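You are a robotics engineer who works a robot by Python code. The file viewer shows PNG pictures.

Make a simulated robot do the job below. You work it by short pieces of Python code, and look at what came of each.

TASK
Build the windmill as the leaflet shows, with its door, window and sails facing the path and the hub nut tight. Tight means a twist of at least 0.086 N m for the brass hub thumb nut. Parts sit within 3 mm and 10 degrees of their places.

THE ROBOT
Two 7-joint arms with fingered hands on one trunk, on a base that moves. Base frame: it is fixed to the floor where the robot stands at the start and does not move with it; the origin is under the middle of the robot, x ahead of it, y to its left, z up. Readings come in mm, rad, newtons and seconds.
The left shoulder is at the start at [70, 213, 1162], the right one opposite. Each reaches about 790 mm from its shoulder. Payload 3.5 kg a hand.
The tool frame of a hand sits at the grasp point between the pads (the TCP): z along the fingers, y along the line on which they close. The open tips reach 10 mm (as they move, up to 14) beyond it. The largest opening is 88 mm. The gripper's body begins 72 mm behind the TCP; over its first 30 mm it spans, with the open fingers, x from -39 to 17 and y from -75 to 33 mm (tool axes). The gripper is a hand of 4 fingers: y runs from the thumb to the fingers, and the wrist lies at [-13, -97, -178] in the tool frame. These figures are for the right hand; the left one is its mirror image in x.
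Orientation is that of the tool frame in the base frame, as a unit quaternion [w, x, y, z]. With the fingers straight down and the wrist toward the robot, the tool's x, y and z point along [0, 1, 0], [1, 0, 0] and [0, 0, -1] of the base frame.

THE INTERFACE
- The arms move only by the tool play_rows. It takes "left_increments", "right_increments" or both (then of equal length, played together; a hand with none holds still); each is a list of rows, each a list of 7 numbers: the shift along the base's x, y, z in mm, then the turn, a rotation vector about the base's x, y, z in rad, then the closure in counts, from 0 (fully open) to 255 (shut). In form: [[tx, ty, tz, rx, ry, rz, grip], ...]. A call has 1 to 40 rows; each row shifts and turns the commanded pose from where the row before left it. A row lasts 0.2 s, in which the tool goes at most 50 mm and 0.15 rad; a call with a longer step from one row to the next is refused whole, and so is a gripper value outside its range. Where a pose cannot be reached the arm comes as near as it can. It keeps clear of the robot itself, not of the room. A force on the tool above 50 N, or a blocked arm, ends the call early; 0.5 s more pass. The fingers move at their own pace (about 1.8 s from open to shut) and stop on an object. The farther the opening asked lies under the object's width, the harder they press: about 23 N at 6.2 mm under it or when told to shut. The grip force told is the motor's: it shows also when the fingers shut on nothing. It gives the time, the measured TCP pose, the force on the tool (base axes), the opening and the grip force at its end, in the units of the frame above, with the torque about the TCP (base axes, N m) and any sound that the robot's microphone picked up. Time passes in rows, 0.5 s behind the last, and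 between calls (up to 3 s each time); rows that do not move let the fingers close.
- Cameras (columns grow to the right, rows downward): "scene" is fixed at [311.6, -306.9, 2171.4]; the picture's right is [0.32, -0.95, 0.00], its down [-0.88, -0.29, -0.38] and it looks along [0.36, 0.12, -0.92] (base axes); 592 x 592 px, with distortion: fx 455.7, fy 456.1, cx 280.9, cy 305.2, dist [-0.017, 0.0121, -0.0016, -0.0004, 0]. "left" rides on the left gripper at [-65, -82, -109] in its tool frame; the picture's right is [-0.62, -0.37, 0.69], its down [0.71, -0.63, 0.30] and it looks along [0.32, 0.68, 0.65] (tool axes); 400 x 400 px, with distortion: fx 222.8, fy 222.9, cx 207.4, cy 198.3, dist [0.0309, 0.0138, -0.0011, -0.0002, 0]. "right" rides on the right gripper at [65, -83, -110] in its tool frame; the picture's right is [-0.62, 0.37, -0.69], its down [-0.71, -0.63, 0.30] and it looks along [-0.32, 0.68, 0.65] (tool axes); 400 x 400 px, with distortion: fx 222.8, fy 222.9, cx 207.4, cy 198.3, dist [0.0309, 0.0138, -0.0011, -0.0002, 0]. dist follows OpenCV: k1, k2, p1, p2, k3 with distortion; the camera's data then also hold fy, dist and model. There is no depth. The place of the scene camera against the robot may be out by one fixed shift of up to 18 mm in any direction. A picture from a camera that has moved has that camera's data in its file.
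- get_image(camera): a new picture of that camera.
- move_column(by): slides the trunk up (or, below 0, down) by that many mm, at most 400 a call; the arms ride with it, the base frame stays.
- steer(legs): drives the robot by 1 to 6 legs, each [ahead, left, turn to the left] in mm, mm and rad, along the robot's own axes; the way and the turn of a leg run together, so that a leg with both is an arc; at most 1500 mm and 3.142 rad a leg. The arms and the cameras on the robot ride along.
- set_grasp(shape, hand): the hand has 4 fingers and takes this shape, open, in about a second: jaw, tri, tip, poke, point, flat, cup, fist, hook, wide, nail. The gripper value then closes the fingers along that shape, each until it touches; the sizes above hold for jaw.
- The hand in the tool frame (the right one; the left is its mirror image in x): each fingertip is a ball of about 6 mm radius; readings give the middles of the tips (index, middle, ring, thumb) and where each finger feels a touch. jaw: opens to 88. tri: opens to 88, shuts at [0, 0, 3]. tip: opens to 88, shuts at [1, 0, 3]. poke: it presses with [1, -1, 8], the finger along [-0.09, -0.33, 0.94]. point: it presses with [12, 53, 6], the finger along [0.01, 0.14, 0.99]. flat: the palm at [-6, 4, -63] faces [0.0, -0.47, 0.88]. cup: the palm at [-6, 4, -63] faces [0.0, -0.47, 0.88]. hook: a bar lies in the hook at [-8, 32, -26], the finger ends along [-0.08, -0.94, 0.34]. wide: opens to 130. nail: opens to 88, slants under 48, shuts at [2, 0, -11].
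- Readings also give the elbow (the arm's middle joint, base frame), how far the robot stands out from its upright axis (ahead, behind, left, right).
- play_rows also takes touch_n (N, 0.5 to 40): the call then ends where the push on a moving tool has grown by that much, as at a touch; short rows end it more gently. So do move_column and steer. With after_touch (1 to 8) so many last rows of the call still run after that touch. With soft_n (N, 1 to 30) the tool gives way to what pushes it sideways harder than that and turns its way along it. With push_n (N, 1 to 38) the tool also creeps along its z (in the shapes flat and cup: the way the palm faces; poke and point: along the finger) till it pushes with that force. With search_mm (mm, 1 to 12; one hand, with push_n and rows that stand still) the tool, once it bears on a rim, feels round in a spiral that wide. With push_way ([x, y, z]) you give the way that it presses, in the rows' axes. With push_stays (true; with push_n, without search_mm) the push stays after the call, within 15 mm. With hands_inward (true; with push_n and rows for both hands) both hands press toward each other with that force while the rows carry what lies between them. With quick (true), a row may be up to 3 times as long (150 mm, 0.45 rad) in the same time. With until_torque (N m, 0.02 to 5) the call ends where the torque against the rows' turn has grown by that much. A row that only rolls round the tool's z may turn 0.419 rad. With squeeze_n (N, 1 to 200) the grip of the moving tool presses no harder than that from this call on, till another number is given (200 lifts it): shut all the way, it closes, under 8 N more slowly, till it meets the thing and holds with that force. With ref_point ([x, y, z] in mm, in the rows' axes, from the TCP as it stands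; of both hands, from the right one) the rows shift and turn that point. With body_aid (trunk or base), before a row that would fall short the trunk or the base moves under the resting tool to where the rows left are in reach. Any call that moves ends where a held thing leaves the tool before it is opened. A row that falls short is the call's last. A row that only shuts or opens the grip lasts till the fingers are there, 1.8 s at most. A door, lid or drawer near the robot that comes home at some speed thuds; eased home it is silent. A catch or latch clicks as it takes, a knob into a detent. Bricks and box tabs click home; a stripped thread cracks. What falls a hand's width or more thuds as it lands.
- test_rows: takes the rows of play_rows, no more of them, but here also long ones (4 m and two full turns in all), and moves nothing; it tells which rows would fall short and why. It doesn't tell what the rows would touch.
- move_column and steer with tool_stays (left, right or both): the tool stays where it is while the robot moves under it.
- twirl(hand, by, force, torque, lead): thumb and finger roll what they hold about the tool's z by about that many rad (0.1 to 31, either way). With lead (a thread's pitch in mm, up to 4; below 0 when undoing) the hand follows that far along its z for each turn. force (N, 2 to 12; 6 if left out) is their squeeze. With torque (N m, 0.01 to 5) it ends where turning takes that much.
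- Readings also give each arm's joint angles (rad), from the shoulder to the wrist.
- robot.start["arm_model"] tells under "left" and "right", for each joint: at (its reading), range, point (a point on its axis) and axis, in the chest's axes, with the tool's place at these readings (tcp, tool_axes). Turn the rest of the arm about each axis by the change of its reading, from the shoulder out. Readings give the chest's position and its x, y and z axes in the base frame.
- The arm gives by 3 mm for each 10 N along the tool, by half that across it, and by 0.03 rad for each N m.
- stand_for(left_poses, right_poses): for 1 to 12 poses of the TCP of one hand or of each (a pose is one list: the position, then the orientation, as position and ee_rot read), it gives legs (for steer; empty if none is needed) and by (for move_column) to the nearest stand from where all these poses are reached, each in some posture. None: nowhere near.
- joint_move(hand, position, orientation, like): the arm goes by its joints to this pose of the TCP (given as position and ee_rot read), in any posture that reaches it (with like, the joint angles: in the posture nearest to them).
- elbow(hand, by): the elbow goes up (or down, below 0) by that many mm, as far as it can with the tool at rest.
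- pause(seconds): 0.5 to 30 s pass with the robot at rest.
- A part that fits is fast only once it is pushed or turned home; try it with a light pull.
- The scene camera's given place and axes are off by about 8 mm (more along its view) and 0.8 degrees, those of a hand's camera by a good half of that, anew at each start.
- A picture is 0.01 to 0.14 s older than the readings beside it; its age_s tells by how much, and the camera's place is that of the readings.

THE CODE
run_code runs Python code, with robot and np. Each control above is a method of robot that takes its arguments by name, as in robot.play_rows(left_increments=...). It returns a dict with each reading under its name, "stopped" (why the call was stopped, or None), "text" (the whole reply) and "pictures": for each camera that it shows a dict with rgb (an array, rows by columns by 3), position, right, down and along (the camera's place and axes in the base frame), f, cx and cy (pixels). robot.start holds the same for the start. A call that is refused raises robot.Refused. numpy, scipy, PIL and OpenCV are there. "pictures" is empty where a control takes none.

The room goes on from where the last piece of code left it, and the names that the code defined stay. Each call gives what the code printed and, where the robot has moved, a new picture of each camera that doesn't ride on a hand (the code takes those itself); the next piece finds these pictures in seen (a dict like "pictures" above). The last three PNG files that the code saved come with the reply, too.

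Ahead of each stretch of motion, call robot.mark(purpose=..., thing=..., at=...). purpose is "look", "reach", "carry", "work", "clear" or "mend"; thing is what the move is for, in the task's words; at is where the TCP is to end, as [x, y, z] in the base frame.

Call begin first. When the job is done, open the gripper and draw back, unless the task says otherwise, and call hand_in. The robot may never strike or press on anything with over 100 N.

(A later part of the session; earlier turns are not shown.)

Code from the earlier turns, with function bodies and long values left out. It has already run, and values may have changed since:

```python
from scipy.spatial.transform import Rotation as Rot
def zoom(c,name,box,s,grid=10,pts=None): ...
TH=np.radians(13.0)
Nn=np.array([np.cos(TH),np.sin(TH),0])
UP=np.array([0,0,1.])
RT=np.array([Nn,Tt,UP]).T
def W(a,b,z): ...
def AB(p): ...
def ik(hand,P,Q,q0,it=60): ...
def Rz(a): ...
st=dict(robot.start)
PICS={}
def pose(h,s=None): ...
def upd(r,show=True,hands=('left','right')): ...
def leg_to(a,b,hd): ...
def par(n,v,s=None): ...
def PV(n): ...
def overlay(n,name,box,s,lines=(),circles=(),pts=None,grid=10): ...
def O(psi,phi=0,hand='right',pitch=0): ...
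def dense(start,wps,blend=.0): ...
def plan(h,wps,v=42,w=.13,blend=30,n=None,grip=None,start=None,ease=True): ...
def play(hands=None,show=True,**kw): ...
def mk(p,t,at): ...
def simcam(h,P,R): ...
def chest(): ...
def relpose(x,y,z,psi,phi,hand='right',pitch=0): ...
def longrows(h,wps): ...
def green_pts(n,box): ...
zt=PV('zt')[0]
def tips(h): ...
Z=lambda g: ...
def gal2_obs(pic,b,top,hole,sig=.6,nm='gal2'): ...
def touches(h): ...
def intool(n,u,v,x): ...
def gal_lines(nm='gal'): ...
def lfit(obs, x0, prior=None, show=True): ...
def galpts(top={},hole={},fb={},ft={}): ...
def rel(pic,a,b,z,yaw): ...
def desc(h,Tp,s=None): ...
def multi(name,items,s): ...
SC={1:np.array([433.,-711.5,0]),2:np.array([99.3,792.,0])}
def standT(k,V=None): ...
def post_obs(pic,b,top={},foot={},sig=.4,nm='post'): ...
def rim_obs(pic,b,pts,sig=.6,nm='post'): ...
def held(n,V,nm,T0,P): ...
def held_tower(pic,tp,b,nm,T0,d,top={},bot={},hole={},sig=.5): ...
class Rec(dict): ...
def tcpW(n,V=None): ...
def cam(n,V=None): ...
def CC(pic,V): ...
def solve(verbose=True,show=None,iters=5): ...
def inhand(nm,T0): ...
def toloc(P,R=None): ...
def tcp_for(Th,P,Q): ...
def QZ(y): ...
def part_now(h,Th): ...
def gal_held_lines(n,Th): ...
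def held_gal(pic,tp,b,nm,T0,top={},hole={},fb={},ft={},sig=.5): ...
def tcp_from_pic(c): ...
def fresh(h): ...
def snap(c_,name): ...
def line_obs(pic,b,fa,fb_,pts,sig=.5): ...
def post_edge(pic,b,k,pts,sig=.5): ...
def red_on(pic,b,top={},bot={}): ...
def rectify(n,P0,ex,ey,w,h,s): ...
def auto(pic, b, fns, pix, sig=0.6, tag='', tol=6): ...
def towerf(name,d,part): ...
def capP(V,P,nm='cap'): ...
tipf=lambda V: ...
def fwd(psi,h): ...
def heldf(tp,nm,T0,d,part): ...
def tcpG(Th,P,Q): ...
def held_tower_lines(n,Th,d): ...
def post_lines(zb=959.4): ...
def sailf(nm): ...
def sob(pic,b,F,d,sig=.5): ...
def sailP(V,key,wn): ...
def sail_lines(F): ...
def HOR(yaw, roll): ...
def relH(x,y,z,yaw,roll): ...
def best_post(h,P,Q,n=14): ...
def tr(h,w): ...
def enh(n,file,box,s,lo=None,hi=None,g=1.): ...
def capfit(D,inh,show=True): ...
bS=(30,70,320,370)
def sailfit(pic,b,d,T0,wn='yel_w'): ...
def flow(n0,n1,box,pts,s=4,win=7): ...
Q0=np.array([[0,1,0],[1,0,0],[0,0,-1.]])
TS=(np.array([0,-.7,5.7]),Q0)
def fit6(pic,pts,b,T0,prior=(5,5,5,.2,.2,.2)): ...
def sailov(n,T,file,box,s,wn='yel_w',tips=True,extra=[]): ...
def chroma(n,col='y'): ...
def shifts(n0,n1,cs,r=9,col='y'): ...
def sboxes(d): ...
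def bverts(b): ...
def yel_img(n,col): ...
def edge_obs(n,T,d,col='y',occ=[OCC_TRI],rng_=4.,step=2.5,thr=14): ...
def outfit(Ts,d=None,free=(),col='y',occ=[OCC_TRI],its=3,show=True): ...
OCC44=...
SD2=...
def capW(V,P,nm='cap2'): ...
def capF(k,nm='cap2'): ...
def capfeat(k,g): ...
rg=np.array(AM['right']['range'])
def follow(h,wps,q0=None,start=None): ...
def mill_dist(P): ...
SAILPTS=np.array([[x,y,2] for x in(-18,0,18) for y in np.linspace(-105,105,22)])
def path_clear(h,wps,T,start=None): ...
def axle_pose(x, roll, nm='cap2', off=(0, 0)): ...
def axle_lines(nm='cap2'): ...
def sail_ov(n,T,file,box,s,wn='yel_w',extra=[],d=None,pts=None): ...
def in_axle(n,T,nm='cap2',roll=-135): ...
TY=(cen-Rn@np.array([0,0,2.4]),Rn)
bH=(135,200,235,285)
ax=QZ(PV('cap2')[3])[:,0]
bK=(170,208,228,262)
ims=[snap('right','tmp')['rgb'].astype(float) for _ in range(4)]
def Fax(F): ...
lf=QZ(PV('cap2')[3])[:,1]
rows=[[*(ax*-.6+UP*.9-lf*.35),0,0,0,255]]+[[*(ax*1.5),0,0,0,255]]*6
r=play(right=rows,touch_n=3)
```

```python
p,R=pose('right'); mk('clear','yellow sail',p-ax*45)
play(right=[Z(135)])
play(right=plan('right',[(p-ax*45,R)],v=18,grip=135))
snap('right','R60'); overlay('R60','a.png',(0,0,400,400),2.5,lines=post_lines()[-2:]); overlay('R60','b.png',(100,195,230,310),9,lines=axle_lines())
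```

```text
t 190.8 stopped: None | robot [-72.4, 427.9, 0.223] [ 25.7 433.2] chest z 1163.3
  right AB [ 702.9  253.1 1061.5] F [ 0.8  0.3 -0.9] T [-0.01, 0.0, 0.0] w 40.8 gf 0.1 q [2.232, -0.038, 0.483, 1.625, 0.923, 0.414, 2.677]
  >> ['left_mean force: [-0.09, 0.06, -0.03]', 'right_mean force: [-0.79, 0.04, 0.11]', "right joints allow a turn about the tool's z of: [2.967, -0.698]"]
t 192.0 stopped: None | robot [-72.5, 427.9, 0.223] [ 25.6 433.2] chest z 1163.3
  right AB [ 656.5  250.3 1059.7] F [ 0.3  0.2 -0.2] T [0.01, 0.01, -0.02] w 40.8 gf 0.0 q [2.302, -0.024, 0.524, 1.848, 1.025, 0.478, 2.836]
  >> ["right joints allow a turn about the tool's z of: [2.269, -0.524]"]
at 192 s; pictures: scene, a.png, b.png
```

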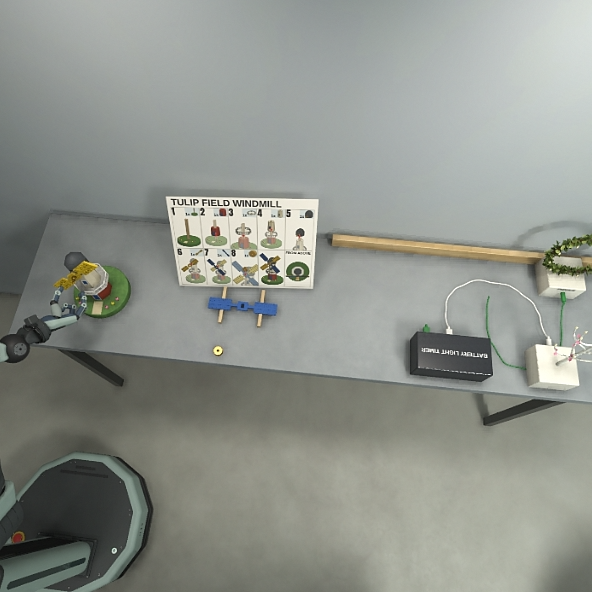

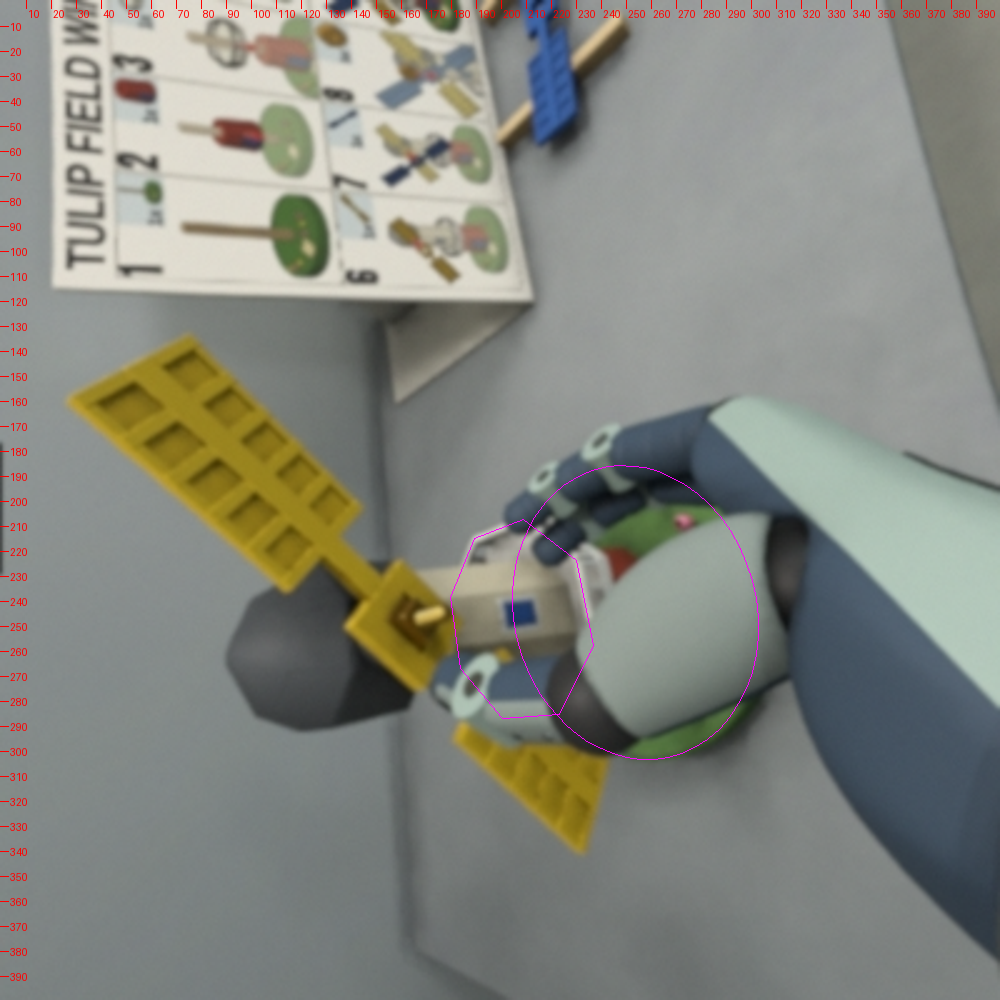

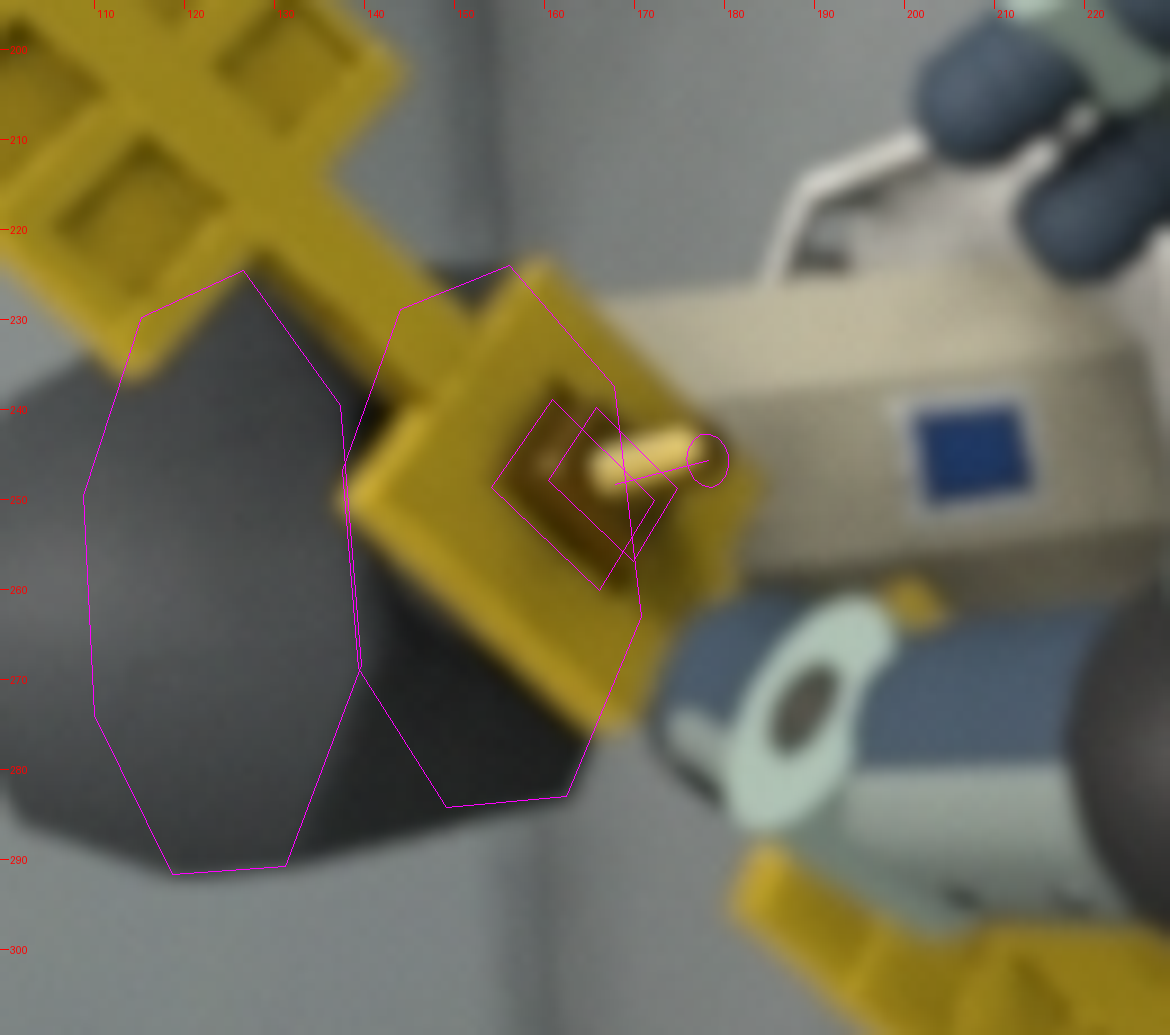

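```python
p,R=tcpW('R60'); Pw,Qw=axle_pose(36,-135); T0=(R.T@(Pw-p),R.T@Qw)
Ts,_,E=outfit({'R60':T0},d=SD2,occ=[OCC44]); print(in_axle('R60',Ts['R60']))
cp,cR=chest(); rx,ry,rh=st['robot x, y, heading']; cp_rel=Rz(-rh)@(cp-[rx,ry,0]); cR_rel=Rz(-rh)@cR; print(cp_rel)
def ik_at(stand,wps,q0,dz=0,n=8):
    a,b,hd=stand; Rb=Rz(TH+np.radians(hd)); c=W(a,b,0)+Rb@cp_rel+UP*dz; C=Rb@cR_rel; q=np.array(q0); okall=True; mm=9
    from scipy.spatial.transform import Slerp
    q,ok=ik('right',C.T@(wps[0][0]-c),C.T@wps[0][1],q,80); okall&=ok; qs=[q]
    for (P0,R0),(P1,R1) in zip(wps,wps[1:]):
        S=Slerp([0,1],Rot.from_matrix([R0,R1]))
        for s in np.linspace(0,1,n+1)[1:]:
            q,ok=ik('right',C.T@(P0*(1-s)+P1*s-c),C.T@S(s).as_matrix(),q,40)
        okall&=ok; qs.append(q)
    return qs,okall
qTD=[2.1,.2,.06,1.34,0,0,-.2]
pick=(W(738,-186,879),O(-.7)); mid=(W(600,80,1080),O(-20,20,'right',45))
fit0=tcpG(TS,*axle_pose(96,-45)); fit1=tcpG(TS,*axle_pose(42,-45))
mg=lambda q:float(np.minimum(q-rg[:,0],rg[:,1]-q).min())
res=[]
for hd in (-10,0,10,20):
  for a in (0,40,80,120):
    for b in (180,240,300,360,420):
      for dz in (0,-100):
        qp,okp=ik_at((a,b,hd),[pick],qTD,dz)
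        qs,okf=ik_at((a,b,hd),[mid,fit0,fit1],qTD,dz,n=4)
        if okf: res.append((okp,hd,a,b,dz,round(qp[0][3],2),round(min(mg(qs[1]),mg(qs[2])),2),qs[1].round(1).tolist()))
for r_ in res:
    if r_[0] or r_[6]>.25: print(r_)
```

```text
rms 0.45 {'hw': 28.5, 'hl': 32.3, 't': 4.8, 'bi': 35.7, 'bo': 105.0, 'bw': 36.9, 'bt': 3.5}
R60 175 mid-plane centre [ 0.8 -2.4 44.8] rot [ 0.7 -0.1  0.1]
('back face x 39.5 left 0.0 up -0.1', array([0.1, 0.3, 0.9]))
[   7.     1.9 1163.3]
(True, 0, 0, 180, -100, np.float64(0.34), 0.05, [1.6, -0.4, 1.5, 0.8, 1.4, 1.9, 0.7])
at 192 s; pictures: none, as the robot has not moved
```

```python
res=[]
for hd in (-20,-10,0,10):
  for (x,y_) in [(720,-160),(760,-160),(720,-220),(760,-220),(720,-290),(680,-290),(740,-360),(680,-360)]:
    for dz in (0,-100,-200):
        s=np.array([742.4,258.9])-Rz(np.radians(hd))[:2,:2]@[x,y_]
        P=W(*s,0)+Rz(TH+np.radians(hd))@np.array([590,-300,1080+dz*.5]); mid=(P,O(-20+hd,20,'right',45))
        qs,okf=ik_at((s[0],s[1],hd),[mid,fit0,fit1],qTD,dz,n=4)
        if okf: res.append((hd,x,y_,dz,s.round(0).tolist(),round(min(mg(qs[1]),mg(qs[2])),2),qs[1].round(1).tolist()))
for r_ in sorted(res,key=lambda r:-r[5])[:40]: print(r_)
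print(len(res))
```

```text
(-20, 760, -220, -200, [103.0, 726.0], 0.49, [2.5, 0.3, -0.1, 1.8, -0.8, 1.2, 0.1])
(-10, 740, -360, -100, [76.0, 742.0], 0.49, [2.2, 0.2, -0.6, 1.7, -0.9, 1.5, 0.4])
(-20, 760, -160, -100, [83.0, 669.0], 0.48, [2.3, 0.1, -0.0, 1.8, -0.3, 1.5, 0.6])
(-10, 760, -160, -200, [22.0, 548.0], 0.48, [2.4, 0.3, 0.6, 1.8, 1.0, 1.4, 1.1])
(0, 720, -290, -200, [22.0, 549.0], 0.48, [2.5, 0.6, 0.6, 2.0, 1.0, 1.5, 0.9])
(-20, 760, -160, -200, [83.0, 669.0], 0.45, [2.5, 0.2, 0.1, 1.8, -0.3, 1.3, 0.4])
(-20, 760, -220, -100, [103.0, 726.0], 0.45, [2.2, 0.0, -0.3, 1.7, -0.8, 1.5, 0.4])
(-10, 760, -220, -200, [32.0, 608.0], 0.45, [2.5, 0.3, 0.3, 1.8, 0.3, 1.4, 0.7])
(-20, 740, -360, -200, [170.0, 850.0], 0.44, [2.5, 0.7, -0.2, 1.6, -1.0, 0.8, -0.2])
(0, 740, -360, -100, [2.0, 619.0], 0.44, [2.3, 0.4, -0.1, 1.8, -0.1, 1.6, 0.6])
(-10, 760, -220, -100, [32.0, 608.0], 0.43, [2.3, 0.3, 0.2, 1.8, 0.2, 1.6, 0.7])
(-10, 740, -360, -200, [76.0, 742.0], 0.43, [2.5, 0.5, -0.3, 1.7, -0.9, 1.1, -0.0])
(-20, 720, -220, -200, [141.0, 712.0], 0.39, [2.5, 0.2, -0.3, 1.9, -1.1, 1.3, -0.0])
(-20, 720, -160, -100, [121.0, 656.0], 0.37, [2.3, 0.0, -0.1, 2.0, -0.3, 1.6, 0.7])
(-10, 720, -220, -200, [72.0, 601.0], 0.37, [2.6, 0.4, 0.3, 2.0, 0.4, 1.4, 0.7])
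(-10, 720, -290, -100, [84.0, 670.0], 0.37, [2.3, 0.1, -0.3, 1.9, -0.4, 1.6, 0.6])
(-20, 720, -160, -200, [121.0, 656.0], 0.36, [2.6, 0.2, 0.0, 2.0, -0.3, 1.4, 0.4])
(-10, 760, -160, -100, [22.0, 548.0], 0.36, [2.1, 0.3, 0.6, 1.8, 0.7, 1.6, 0.9])
(0, 740, -360, -200, [2.0, 619.0], 0.36, [2.6, 0.4, -0.0, 1.9, -0.0, 1.3, 0.5])
(-10, 720, -290, -200, [84.0, 670.0], 0.35, [2.6, 0.2, -0.3, 2.0, -0.6, 1.4, 0.3])
(-10, 680, -290, -200, [123.0, 663.0], 0.35, [2.6, 0.0, -0.5, 2.1, -0.9, 1.5, 0.3])
(-20, 760, -220, 0, [103.0, 726.0], 0.34, [1.9, 0.0, -0.3, 1.6, -0.4, 1.7, 0.7])
(-20, 740, -360, 0, [170.0, 850.0], 0.34, [1.8, 0.2, -0.7, 1.4, -1.0, 1.7, 0.6])
(-20, 760, -160, 0, [83.0, 669.0], 0.33, [2.0, 0.0, -0.0, 1.6, -0.2, 1.7, 0.7])
(-10, 740, -360, 0, [76.0, 742.0], 0.33, [1.9, 0.2, -0.4, 1.6, -0.5, 1.7, 0.7])
(-10, 720, -220, -100, [72.0, 601.0], 0.32, [2.3, 0.3, 0.2, 2.0, 0.3, 1.7, 0.7])
(-20, 720, -290, -200, [165.0, 778.0], 0.29, [2.5, 0.6, -0.2, 1.8, -1.2, 1.0, -0.3])
(-10, 760, -220, 0, [32.0, 608.0], 0.29, [2.0, 0.2, 0.2, 1.7, 0.1, 1.7, 0.7])
(0, 740, -360, 0, [2.0, 619.0], 0.29, [2.0, 0.4, -0.0, 1.7, -0.0, 1.7, 0.7])
(0, 680, -360, -100, [62.0, 619.0], 0.29, [2.4, 0.3, -0.2, 2.1, -0.0, 1.7, 0.7])
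(-20, 720, -220, -100, [141.0, 712.0], 0.28, [2.2, -0.1, -0.5, 1.9, -0.9, 1.7, 0.5])
(10, 740, -360, -100, [-49.0, 485.0], 0.28, [2.1, 0.7, 0.7, 1.8, 0.9, 1.7, 0.8])
(-10, 680, -290, -100, [123.0, 663.0], 0.27, [2.3, 0.0, -0.4, 2.1, -0.4, 1.7, 0.7])
(0, 720, -290, -100, [22.0, 549.0], 0.27, [2.2, 0.6, 0.5, 1.9, 0.6, 1.7, 0.8])
(-20, 680, -360, -200, [227.0, 830.0], 0.26, [2.7, 0.9, -0.3, 1.8, -1.2, 0.7, -0.5])
(-10, 760, -160, 0, [22.0, 548.0], 0.25, [1.9, 0.2, 0.5, 1.6, 0.4, 1.8, 0.7])
(-10, 680, -360, -100, [135.0, 732.0], 0.24, [2.0, -0.1, -0.9, 1.9, -1.1, 1.8, 0.6])
(0, 680, -290, -200, [62.0, 549.0], 0.23, [2.3, 0.9, 1.0, 2.1, 1.2, 1.6, 0.8])
(-10, 720, -160, -100, [61.0, 541.0], 0.22, [2.0, 0.5, 0.9, 1.9, 0.9, 1.8, 0.8])
(0, 680, -360, -200, [62.0, 619.0], 0.22, [2.8, 0.3, -0.2, 2.1, -0.2, 1.4, 0.5])
74
at 192 s; pictures: none, as the robot has not moved
```

```python
def tpose(x,roll,T=TS): return tcp_for(T,*axle_pose(x,roll))
for roll in (-100,-160,-180,-200,-225):
    w=[tpose(100,r_) for r_ in np.linspace(-135,roll,4)[1:]]+[tpose(42,roll)]
    q,ok=follow('right',w); print(roll,tr('right',w),ok,q.round(2),round(mg(q),2))
# from top-down to -225 and to -45
td=relpose(560,-300,1090,0,0)
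for nm_,w in {'td->-225':[relpose(575,-260,1100,-50,25),td,relpose(575,-260,1110,-70,50),tpose(125,-160),tpose(100,-225),tpose(42,-225)],
              'td->-45':[relpose(575,-260,1100,-50,25),td,relpose(590,-280,1080,-20,20,pitch=45),tpose(96,-45),tpose(42,-45)]}.items():
    try: print(nm_,tr('right',w))
    except Exception as e: print(nm_,e)
```

```text
-100 ok True [ 2.1 -0.3  0.3  1.5  1.2  0.5  2.6] 0.08
-160 ok True [2.3 0.2 0.6 1.7 0.7 0.4 2.7] 0.26
-180 ok True [2.3 0.4 0.6 1.7 0.5 0.3 2.8] 0.24
-200 ok True [2.2 0.6 0.7 1.8 0.3 0.2 2.8] 0.2
-225 ok True [2.1 0.8 0.7 1.7 0.  0.1 2.9] 0.1
td->-225 ok
td->-45 ok
at 192 s; pictures: scene
```

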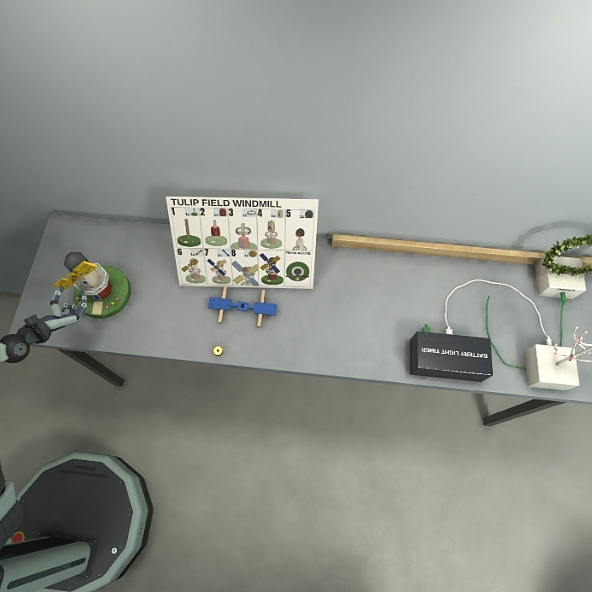

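```python
qL=[2.2,.6,.7,1.8,.3,.2,2.8]; res=[]
f0=tcpG(TS,*axle_pose(100,-225)); f1=tcpG(TS,*axle_pose(42,-225))
for hd in (-30,-20,-10,0,10):
  for a in (30,70,110,150):
    for b in (160,220,280,340,400):
        qp,okp=ik_at((a,b,hd),[pick],qTD)
        if not okp: continue
        qs,okf=ik_at((a,b,hd),[f0,f1],qL,n=2)
        if okf: res.append((hd,a,b,round(float(qp[0][3]),2),round(min(mg(qs[0]),mg(qs[1])),2),qs[0].round(2).tolist()))
for r_ in sorted(res,key=lambda r:-r[4])[:30]: print(r_)
```

```text
(-30, 150, 220, 0.63, 0.21, [1.39, -0.13, 1.79, 1.81, 0.8, 0.82, 2.78])
(-20, 150, 160, 1.18, 0.21, [1.24, -0.18, 1.93, 1.78, 0.95, 1.05, 2.77])
(-10, 110, 160, 1.16, 0.18, [1.29, 0.0, 1.94, 1.79, 0.95, 1.02, 2.83])
(-20, 110, 160, 0.85, 0.17, [1.45, -0.16, 1.75, 1.64, 0.76, 0.84, 2.83])
(-20, 110, 220, 0.63, 0.14, [1.48, 0.04, 1.73, 1.8, 0.75, 0.78, 2.86])
(-20, 150, 220, 1.03, 0.14, [1.28, 0.01, 1.93, 1.94, 1.0, 0.96, 2.87])
(-10, 70, 160, 0.84, 0.12, [1.5, 0.03, 1.72, 1.65, 0.75, 0.82, 2.88])
(0, 30, 160, 0.79, 0.12, [1.5, 0.23, 1.73, 1.67, 0.74, 0.8, 2.88])
(-10, 70, 220, 0.6, 0.11, [1.51, 0.22, 1.71, 1.81, 0.73, 0.76, 2.89])
(-10, 150, 160, 1.41, 0.11, [1.1, -0.09, 2.12, 1.9, 1.25, 1.21, 2.89])
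(0, 70, 160, 1.13, 0.11, [1.35, 0.21, 1.93, 1.81, 0.94, 0.97, 2.89])
(0, 110, 160, 1.38, 0.11, [1.09, 0.09, 2.23, 1.92, 1.27, 1.19, 2.89])
(-10, 110, 220, 1.01, 0.1, [1.32, 0.2, 1.94, 1.95, 0.98, 0.93, 2.9])
(-20, 150, 280, 0.79, 0.08, [1.41, 0.25, 1.83, 2.08, 0.89, 0.81, 2.93])
(0, 30, 220, 0.49, 0.06, [1.59, 0.43, 1.62, 1.82, 0.68, 0.72, 2.94])
(0, 70, 220, 0.96, 0.06, [1.39, 0.42, 1.89, 1.97, 0.92, 0.88, 2.95])
(10, 30, 160, 1.06, 0.06, [1.39, 0.45, 1.89, 1.84, 0.9, 0.92, 2.94])
(-10, 110, 280, 0.76, 0.05, [1.47, 0.44, 1.78, 2.08, 0.83, 0.79, 2.95])
(-10, 150, 340, 0.78, 0.05, [1.28, 0.65, 2.03, 2.31, 1.0, 0.77, 2.95])
(0, 70, 280, 0.67, 0.05, [1.5, 0.66, 1.74, 2.09, 0.78, 0.76, 2.95])
(0, 110, 280, 1.04, 0.05, [0.99, 0.43, 2.44, 2.21, 1.4, 0.96, 2.95])
(0, 110, 340, 0.68, 0.05, [1.4, 0.9, 1.87, 2.32, 0.84, 0.72, 2.95])
(10, 30, 220, 0.86, 0.05, [1.42, 0.66, 1.85, 1.99, 0.86, 0.83, 2.95])
(10, 30, 280, 0.45, 0.05, [1.61, 0.89, 1.6, 2.1, 0.68, 0.7, 2.95])
(10, 70, 160, 1.32, 0.05, [1.12, 0.32, 2.26, 1.96, 1.26, 1.13, 2.95])
(10, 70, 220, 1.17, 0.05, [1.02, 0.46, 2.43, 2.11, 1.36, 1.05, 2.95])
(10, 70, 280, 0.93, 0.05, [1.06, 0.76, 2.36, 2.24, 1.18, 0.87, 2.95])
(10, 70, 340, 0.43, 0.05, [1.86, 1.14, 1.3, 2.32, 0.55, 0.65, 2.95])
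(10, 150, 160, 1.72, 0.05, [0.52, 0.04, 2.52, 2.27, 0.5, 1.59, 1.75])
at 192 s; pictures: none, as the robot has not moved
```

```python
def hyp(stand):
    a,b,hd=stand; rx,ry,rh=st['robot x, y, heading']; Dm=Rz(rh-TH-np.radians(hd)); o=W(a,b,0)
    return lambda PR:(np.array([rx,ry,0])+Dm@(PR[0]-o),Dm@PR[1])
def seq_blue(stand):
    H=hyp(stand); hd=stand[2]
    w=[relpose(575,-260,1100,-50,25),H((W(738,-186,1000),O(-.7))),H(pick),H((W(730,-186,960),O(-.7)))]
    return w,H
for stand in [(110,160,-10),(150,160,-20),(110,160,-20),(70,160,0),(70,200,-10),(110,220,-20),(60,120,0)]:
    w,H=seq_blue(stand); t0=tr('right',w)
    m1=(W(620,20,1080),O(-70,45)); m2=(W(600,150,1075),RT@HOR(8,-170))
    try: t1=tr('right',w+[H(m1),H(m2),H(f0),H(f1)])
    except Exception as e: t1=str(e)[:100]
    print(stand,t0[:50],'|',t1)
```

```text
(110, 160, -10) ok |  row 6, 7 (row 6: joint 5, 7 at its end (1 is at the shoulder); short by 23.0 mm and 0.297 rad; another posture of the arm
(150, 160, -20) ok |  row 6, 7 (row 6: joint 5, 7 at its end (1 is at the shoulder); short by 23.0 mm and 0.279 rad; another posture of the arm
(110, 160, -20) ok |  row 6, 7 (row 6: joint 5, 7 at its end (1 is at the shoulder); short by 6.0 mm and 0.07 rad; another posture of the arm r
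(70, 160, 0) ok |  row 6, 7 (row 6: joint 5, 7 at its end (1 is at the shoulder); short by 22.0 mm and 0.279 rad; another posture of the arm
(70, 200, -10) ok |  row 6, 7 (row 6: joint 5, 7 at its end (1 is at the shoulder); short by 3.0 mm and 0.035 rad; another posture of the arm 
(110, 220, -20) ok | ok
(60, 120, 0) ok |  row 6, 7 (row 6: joint 5, 7 at its end (1 is at the shoulder); short by 19.0 mm and 0.244 rad; another posture of the arm
at 192 s; pictures: scene
```

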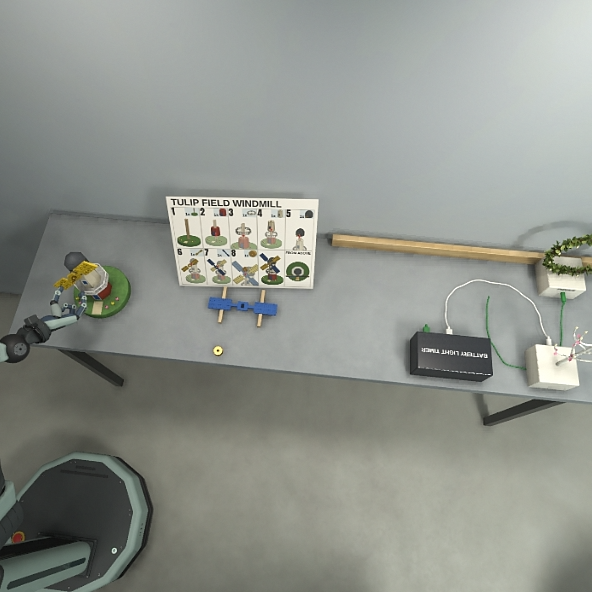

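```python
_md=mill_dist
OBST=[]
def sail_obst(x,roll):
    P,Q=axle_pose(x,roll); return AB(P+(Q@np.array([[a,b,3] for a in np.linspace(-18,18,7) for b in np.linspace(-105,105,43)]).T).T)
OBST.append(sail_obst(37,-135))
def mill_dist(P):
    P=np.atleast_2d(P); d=_md(P)
    for S in OBST: d=np.minimum(d,np.linalg.norm(P[:,None]-S[None],axis=2).min(1)-3)
    return d
HANDPTS=np.array([[7,33,9],[-7,33,9],[0,-33,9],[0,0,9],[20,62,-40],[-39,62,-40],[20,62,-80],[-39,62,-80],[20,-57,-30],[0,-57,-10],[17,-75,-72],[-39,-75,-72],[85,-83,-100],[65,-103,-100],[65,-63,-90],[-13,-140,-160],[-58,-97,-160],[-20,-5,-10]],float)
def hand_clear(h,wps,start=None,T=None,n=16):
    pts,rs=dense(start or pose(h),wps,30); out=[]
    for i in np.unique(np.linspace(0,len(pts)-1,n).astype(int)):
        R=rs[i].as_matrix(); S=pts[i]+(R@HANDPTS.T).T
        if T is not None: S=np.vstack([S,pts[i]+(R@(T[0][:,None]+T[1]@SAILPTS.T)).T])
        out.append(round(float(mill_dist(AB(S)).min())))
    return out
H=hyp((115,270,0)); over=H((W(738,-186,945),O(-.7)))
p,R=pose('right')
w=[relpose(595,-250,1050,-65,62),over]
print(tr('right',w+[H(pick)]),hand_clear('right',w),len(plan('right',w,v=45,w=.14)))
```

```text
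ok [14, 24, 31, 38, 49, 62, 76, 94, 111, 124, 132, 119, 107, 96, 86, 76] 20
at 192 s; pictures: scene
```

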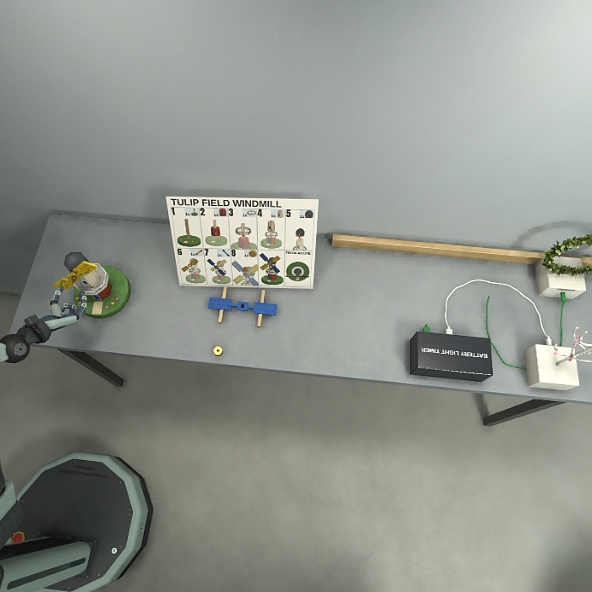

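```python
mk('reach','blue sail',W(738,-186,945))
play(right=plan('right',w,v=45,w=.14,grip=135))
upd(robot.steer(legs=[leg_to(115,270,0)]))
STAND=8; par('s8',[0,0,0],[1.5,1.5,.1]); SC[8]=np.array(st['robot x, y, heading'][:2]+[0.])
snap('right','R61'); F=sailf('blu'); overlay('R61','a.png',(0,100,330,400),3.6,lines=sail_lines(F))
```

```text
t 196.8 stopped: None | robot [-72.5, 427.9, 0.223] [ 25.6 433.2] chest z 1162.8
  right AB [645.9 -25.6 945.7] F [ 0.6  0.3 -0.4] T [0.02, -0.03, -0.02] w 40.9 gf 0.2 q [2.08, 0.363, -0.557, 1.134, -0.62, -0.23, -0.106]
  >> ["right joints allow a turn about the tool's z of: [1.745, -0.524]"]
t 198.9 stopped: None | robot [55.6, 291.4, 0.227] [119.7 271.4] chest z 1163.6
  left AB [ 606.9  501.1 1150.6] F [0.6 0.1 0.5] T [0.0, 0.05, -0.02] w 67.7 gf 0.1 q [2.85, 0.422, 0.644, 1.965, 1.072, -0.297, 0.089]
  right AB [ 738.4 -184.4  946.1] F [-0.6 -0.8 -0.9] T [0.01, -0.04, 0.0] w 40.9 gf 0.1 q [2.082, 0.36, -0.559, 1.138, -0.618, -0.229, -0.106]
at 199 s; pictures: scene, a.png
```

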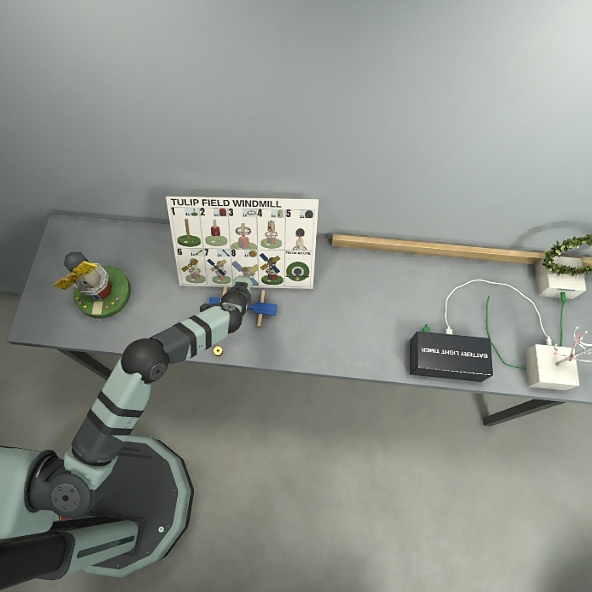

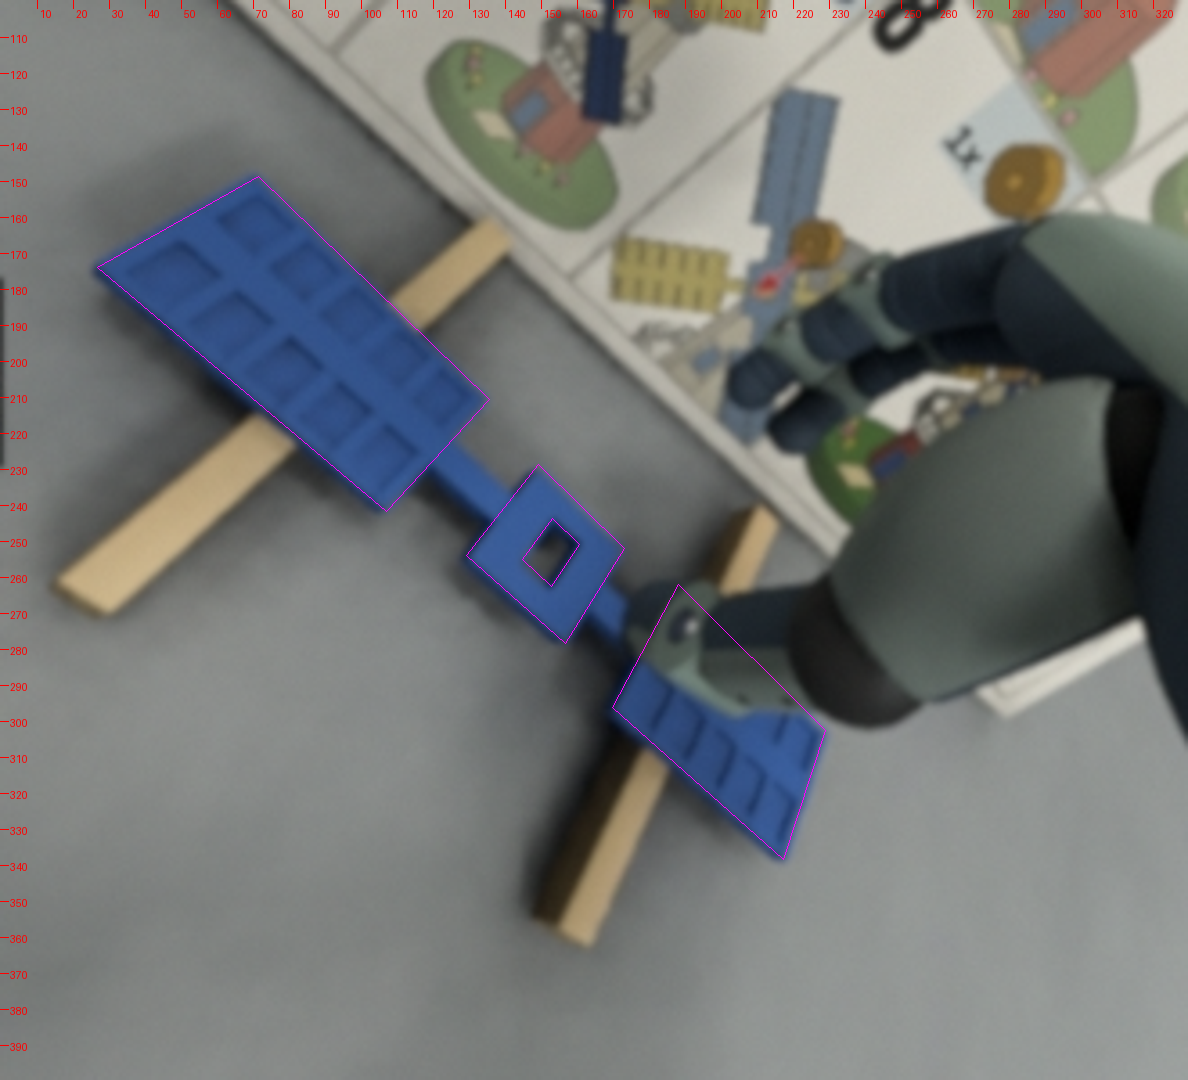

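```python
b61=((0,100,330,400),3.6)
sob('R61',b61,F,{('out',1,1):(257,174),('out',-1,1):(94,268),('in',1,1):(490,401),('in',-1,1):(386,513),('hub',1,1):(538,466),('hub',1,-1):(624,548),('hub',-1,-1):(567,646),('hub',-1,1):(468,556),('out',1,-1):(828,733),('out',-1,-1):(785,860)})
solve(show=['blu','s8','p_R61','sail_d'])
a,b_,y,z=PV('blu'); Ps=W(a,b_,zt+z); Qs=QZ(y); TSb=(np.array([0,-1.0,6.5]),Q0)
Pg,Rg=tcpG(TSb,Ps,Qs); print(AB(Pg))
mk('reach','blue sail',toloc(Pg))
play(right=plan('right',[(Pg+UP*25,Rg),(Pg,Rg)],v=18,grip=135,blend=10,start=tcpW('R61')))
snap('right','R62'); zoom(PICS['R62'],'a.png',bS,4)
```

```text
blu [ 738.  -185.8   -0.7   12.6] sd [0.7 0.6 0.1 0.8]
s8 [ 0.3 -0.  -0. ] sd [1.  1.  0.1]
p_R61 [-0.01  0.   -0.01] [ 0.1  0.  -0.3] sd [0.11 0.11 0.1 ] [0.6 0.7 0.6]
sail_d [ 28.6  32.4   6.   36.  105.   18.2   5.4] sd [0.3 0.3 0.8 0.2 0.3 0.1 0.8]
rms 0.61 worst [('L9', 'gal3 top1', [-0.2, 1.6]), ('R15', 'post top0', [-0.8, -0.9]), ('L9', 'gal3 top4', [-1.2, -0.7]), ('L21', 'post top2', [0.7, -0.6]), ('L53', 'cap2top6', [0.3, 0.8])]
[ 739.  -185.8  879.4]
t 200.5 stopped: None | robot [55.6, 291.4, 0.227] [119.7 271.4] chest z 1163.6
  right AB [ 738.3 -185.3  879.9] F [-0.4 -0.  -0.4] T [0.0, 0.01, -0.03] w 40.9 gf 0.0 q [1.915, 0.396, -0.49, 1.063, -0.588, -0.141, -0.119]
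  >> ["right joints allow a turn about the tool's z of: [1.745, -0.349]"]
at 201 s; pictures: scene, a.png
```

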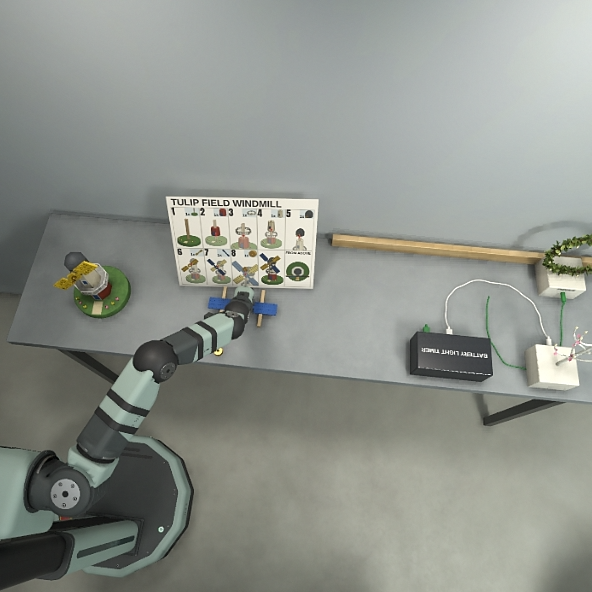

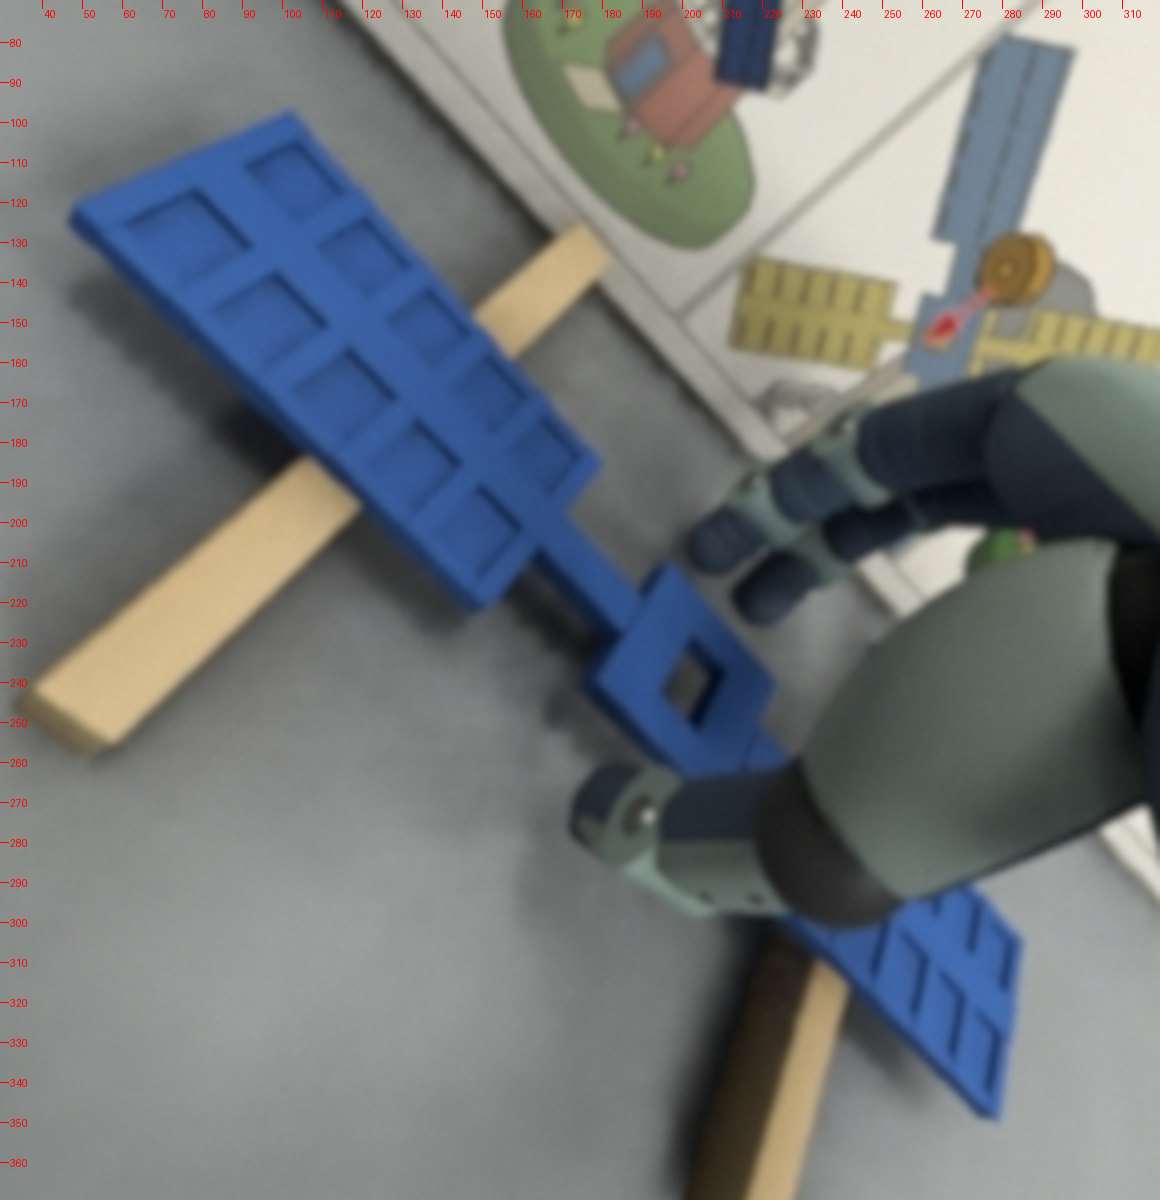

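```python
T62=sailfit('R62',(bS,4),{('out',1,1):(292,109),('out',-1,1):(75,204),('in',1,1):(604,463),('in',-1,1):(488,606),('hub',1,1):(673,562),('hub',1,-1):(778,684),('hub',-1,1):(596,680),('out',1,-1):(1024,936),('out',-1,-1):(1000,1118)},TSb,'blu_w')
if abs((T62[0]+T62[1]@np.array([0,0,6.]))[2]-.5)<1.0:
    mk('carry','blue sail',pose('right')[0]+UP*25)
    play(right=[Z(255)]*3,squeeze_n=8)
    snap('right','R63')
    play(right=[[0,0,5,0,0,0,255],[0,0,10,0,0,0,255],[0,0,10,0,0,0,255]])
    snap('right','R64'); zoom(PICS['R64'],'a.png',bS,4)
```

```text
fit [-0.979 -0.153 -0.487 -0.001  0.01  -0.004] sd [0.136 0.214 0.252 0.003 0.011 0.002] res [[0.2, 0.3], [-0.2, -0.0], [0.2, -0.1], [0.5, 0.9], [-0.6, -1.0], [0.4, -0.9], [-0.1, -0.1], [-0.4, 0.1], [-0.0, 0.5]]
R62 centre of top face (tool) [-1.  -1.1  0. ] rot vs nominal (tool xyz, deg) [ 0.6 -0.1  0.2]
t 202.2 stopped: None | robot [55.6, 291.4, 0.227] [119.7 271.4] chest z 1163.6
  right AB [ 738.4 -185.2  880.2] F [-0.4 -0.1  0.2] T [-0.04, 0.01, -0.01] w 24.0 gf 7.9 q [1.915, 0.394, -0.49, 1.063, -0.588, -0.141, -0.119]
   right_touch [[7.0, 13.2, 3.4], [-7.1, 12.2, 3.1], None, [0.2, -15.5, 2.4]]
  >> ['left_mean force: [0.12, 0.03, -0.03]', 'right_mean force: [0.19, 0.09, 0.17]', 'right_touch: [[7.0, 13.2, 3.4], [-7.1, 12.2, 3.1], -, [0.2, -15.5, 2.4]]', "right joints allow a turn about the tool's z of: [1.745, -0.349]"]
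t 203.3 stopped: None | robot [55.6, 291.4, 0.227] [119.7 271.4] chest z 1163.6
  right AB [ 737.8 -185.   906.3] F [ 0.8 -0.1  0.2] T [-0.03, -0.01, -0.03] w 24.0 gf 8.1 q [1.984, 0.377, -0.52, 1.105, -0.592, -0.168, -0.12]
   right_touch [[6.9, 12.5, 2.9], [-7.0, 12.7, 3.5], None, [-0.1, -14.6, 1.7]]
  >> ['right_touch: [[6.9, 12.5, 2.9], [-7.0, 12.7, 3.5], -, [-0.1, -14.6, 1.7]]', "right joints allow a turn about the tool's z of: [1.745, -0.524]"]
at 203 s; pictures: scene, a.png
```

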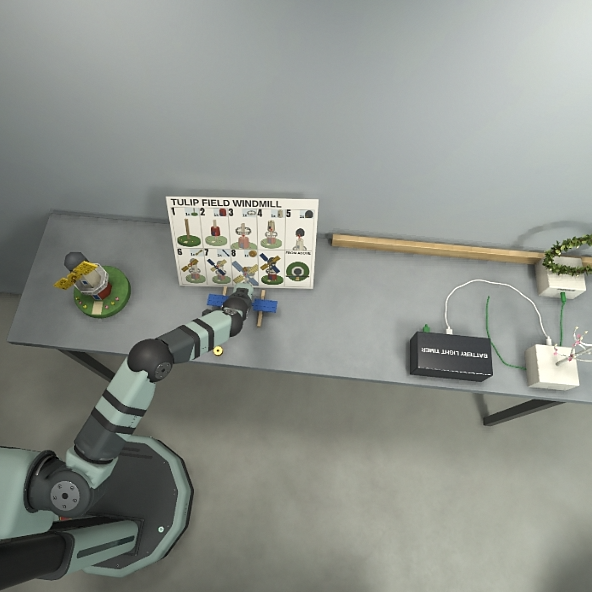

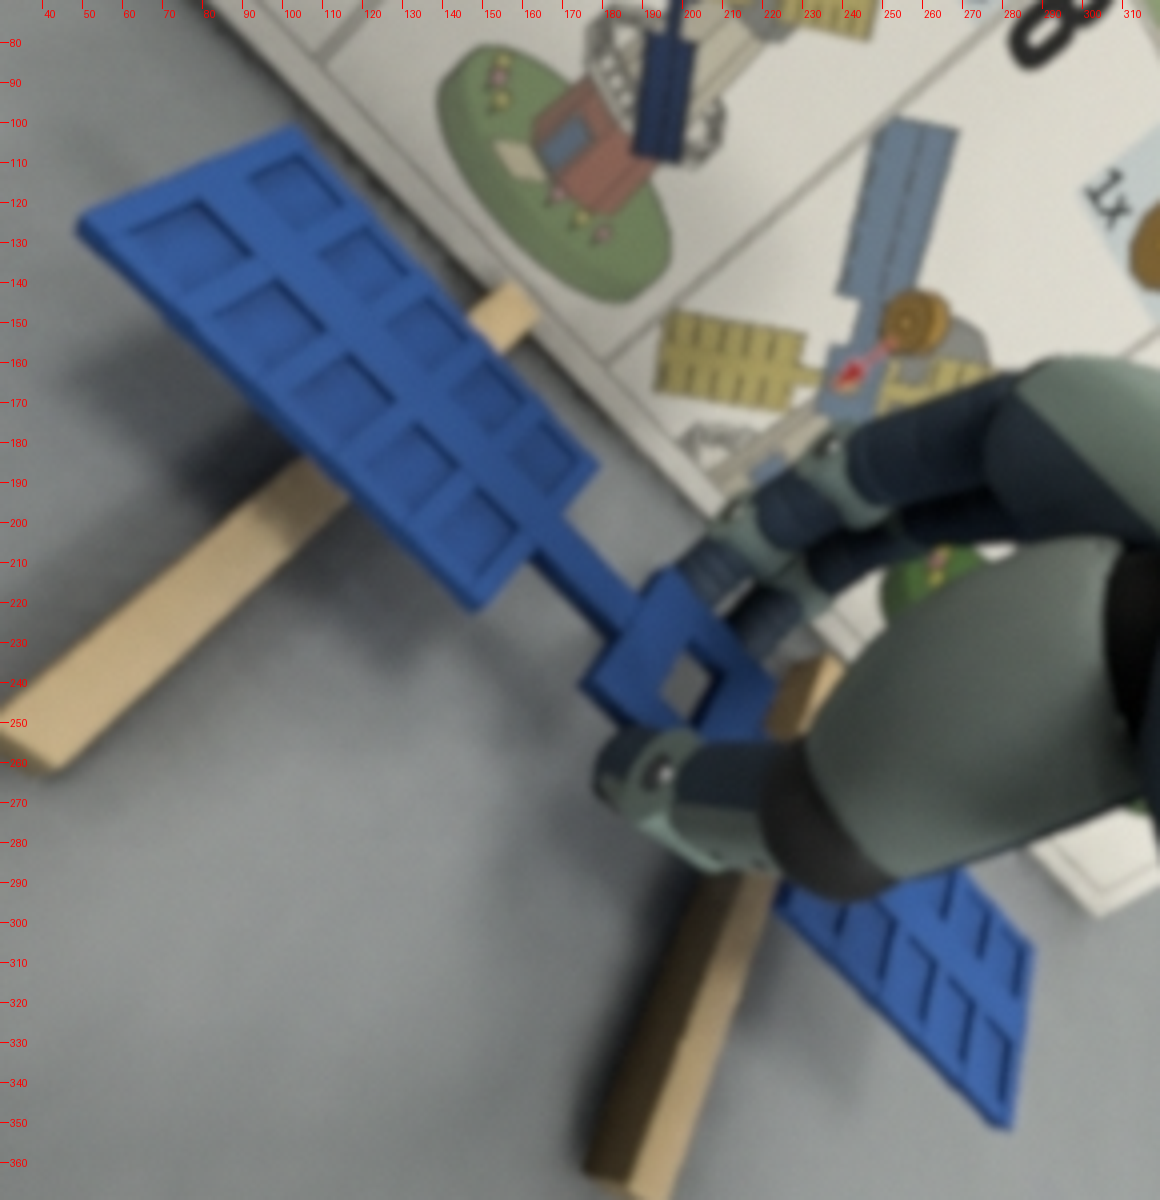

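```python
TB=sailfit('R64',(bS,4),{('out',1,1):(292,123),('out',-1,1):(80,217),('in',1,1):(602,464),('in',-1,1):(484,606),('hub',1,1):(673,563),('hub',-1,1):(592,680),('out',1,-1):(1035,946),('out',-1,-1):(1012,1130)},TSb,'blu_w')
p,R=pose('right'); up=(p+UP*70-Nn*15,R)
for stand in [(25,433,0),(25,470,0),(25,480,-5),(10,440,0),(40,400,0),(50,380,0),(60,440,-8)]:
    H=hyp(stand); out=[]
    for roll in (-45,-225):
        F0=tcpG(TB,*axle_pose(96,roll)); F1=tcpG(TB,*axle_pose(42,roll))
        if roll==-45: ws={'direct':[H(F0),H(F1)],'via':[H((W(610,130,1060),O(-20,20,'right',45))),H(F0),H(F1)]}
        else: ws={'via':[H((W(610,120,1070),O(-70,50))),H((W(620,215,1065),RT@HOR(6,-165))),H(F0),H(F1)]}
        for k,w in ws.items(): out.append((roll,k,tr('right',[up]+w)[:45]))
    print(stand,out)
```

```text
fit [-1.318 -0.015 -0.049 -0.033 -0.001 -0.019] sd [0.144 0.223 0.266 0.003 0.011 0.002] res [[0.6, 0.3], [-0.4, -0.3], [0.3, 0.3], [0.3, 0.7], [-0.8, -0.9], [-0.0, -0.2], [0.2, -0.4], [-0.1, 0.3]]
R64 centre of top face (tool) [-1.1 -1.   0.5] rot vs nominal (tool xyz, deg) [-0.1 -1.9  1.1]
(25, 433, 0) [(-45, 'direct', 'ok'), (-45, 'via', 'ok'), (-225, 'via', 'ok')]
(25, 470, 0) [(-45, 'direct', 'ok'), (-45, 'via', 'ok'), (-225, 'via', 'ok')]
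(25, 480, -5) [(-45, 'direct', 'ok'), (-45, 'via', 'ok'), (-225, 'via', 'ok')]
(10, 440, 0) [(-45, 'direct', 'ok'), (-45, 'via', 'ok'), (-225, 'via', 'ok')]
(40, 400, 0) [(-45, 'direct', 'ok'), (-45, 'via', ' row 3 (row 3: joint 6 at its end (1 is at th'), (-225, 'via', 'ok')]
(50, 380, 0) [(-45, 'direct', 'ok'), (-45, 'via', ' row 3 (row 3: joint 6 at its end (1 is at th'), (-225, 'via', 'ok')]
(60, 440, -8) [(-45, 'direct', 'ok'), (-45, 'via', 'ok'), (-225, 'via', 'ok')]
at 203 s; pictures: scene
```

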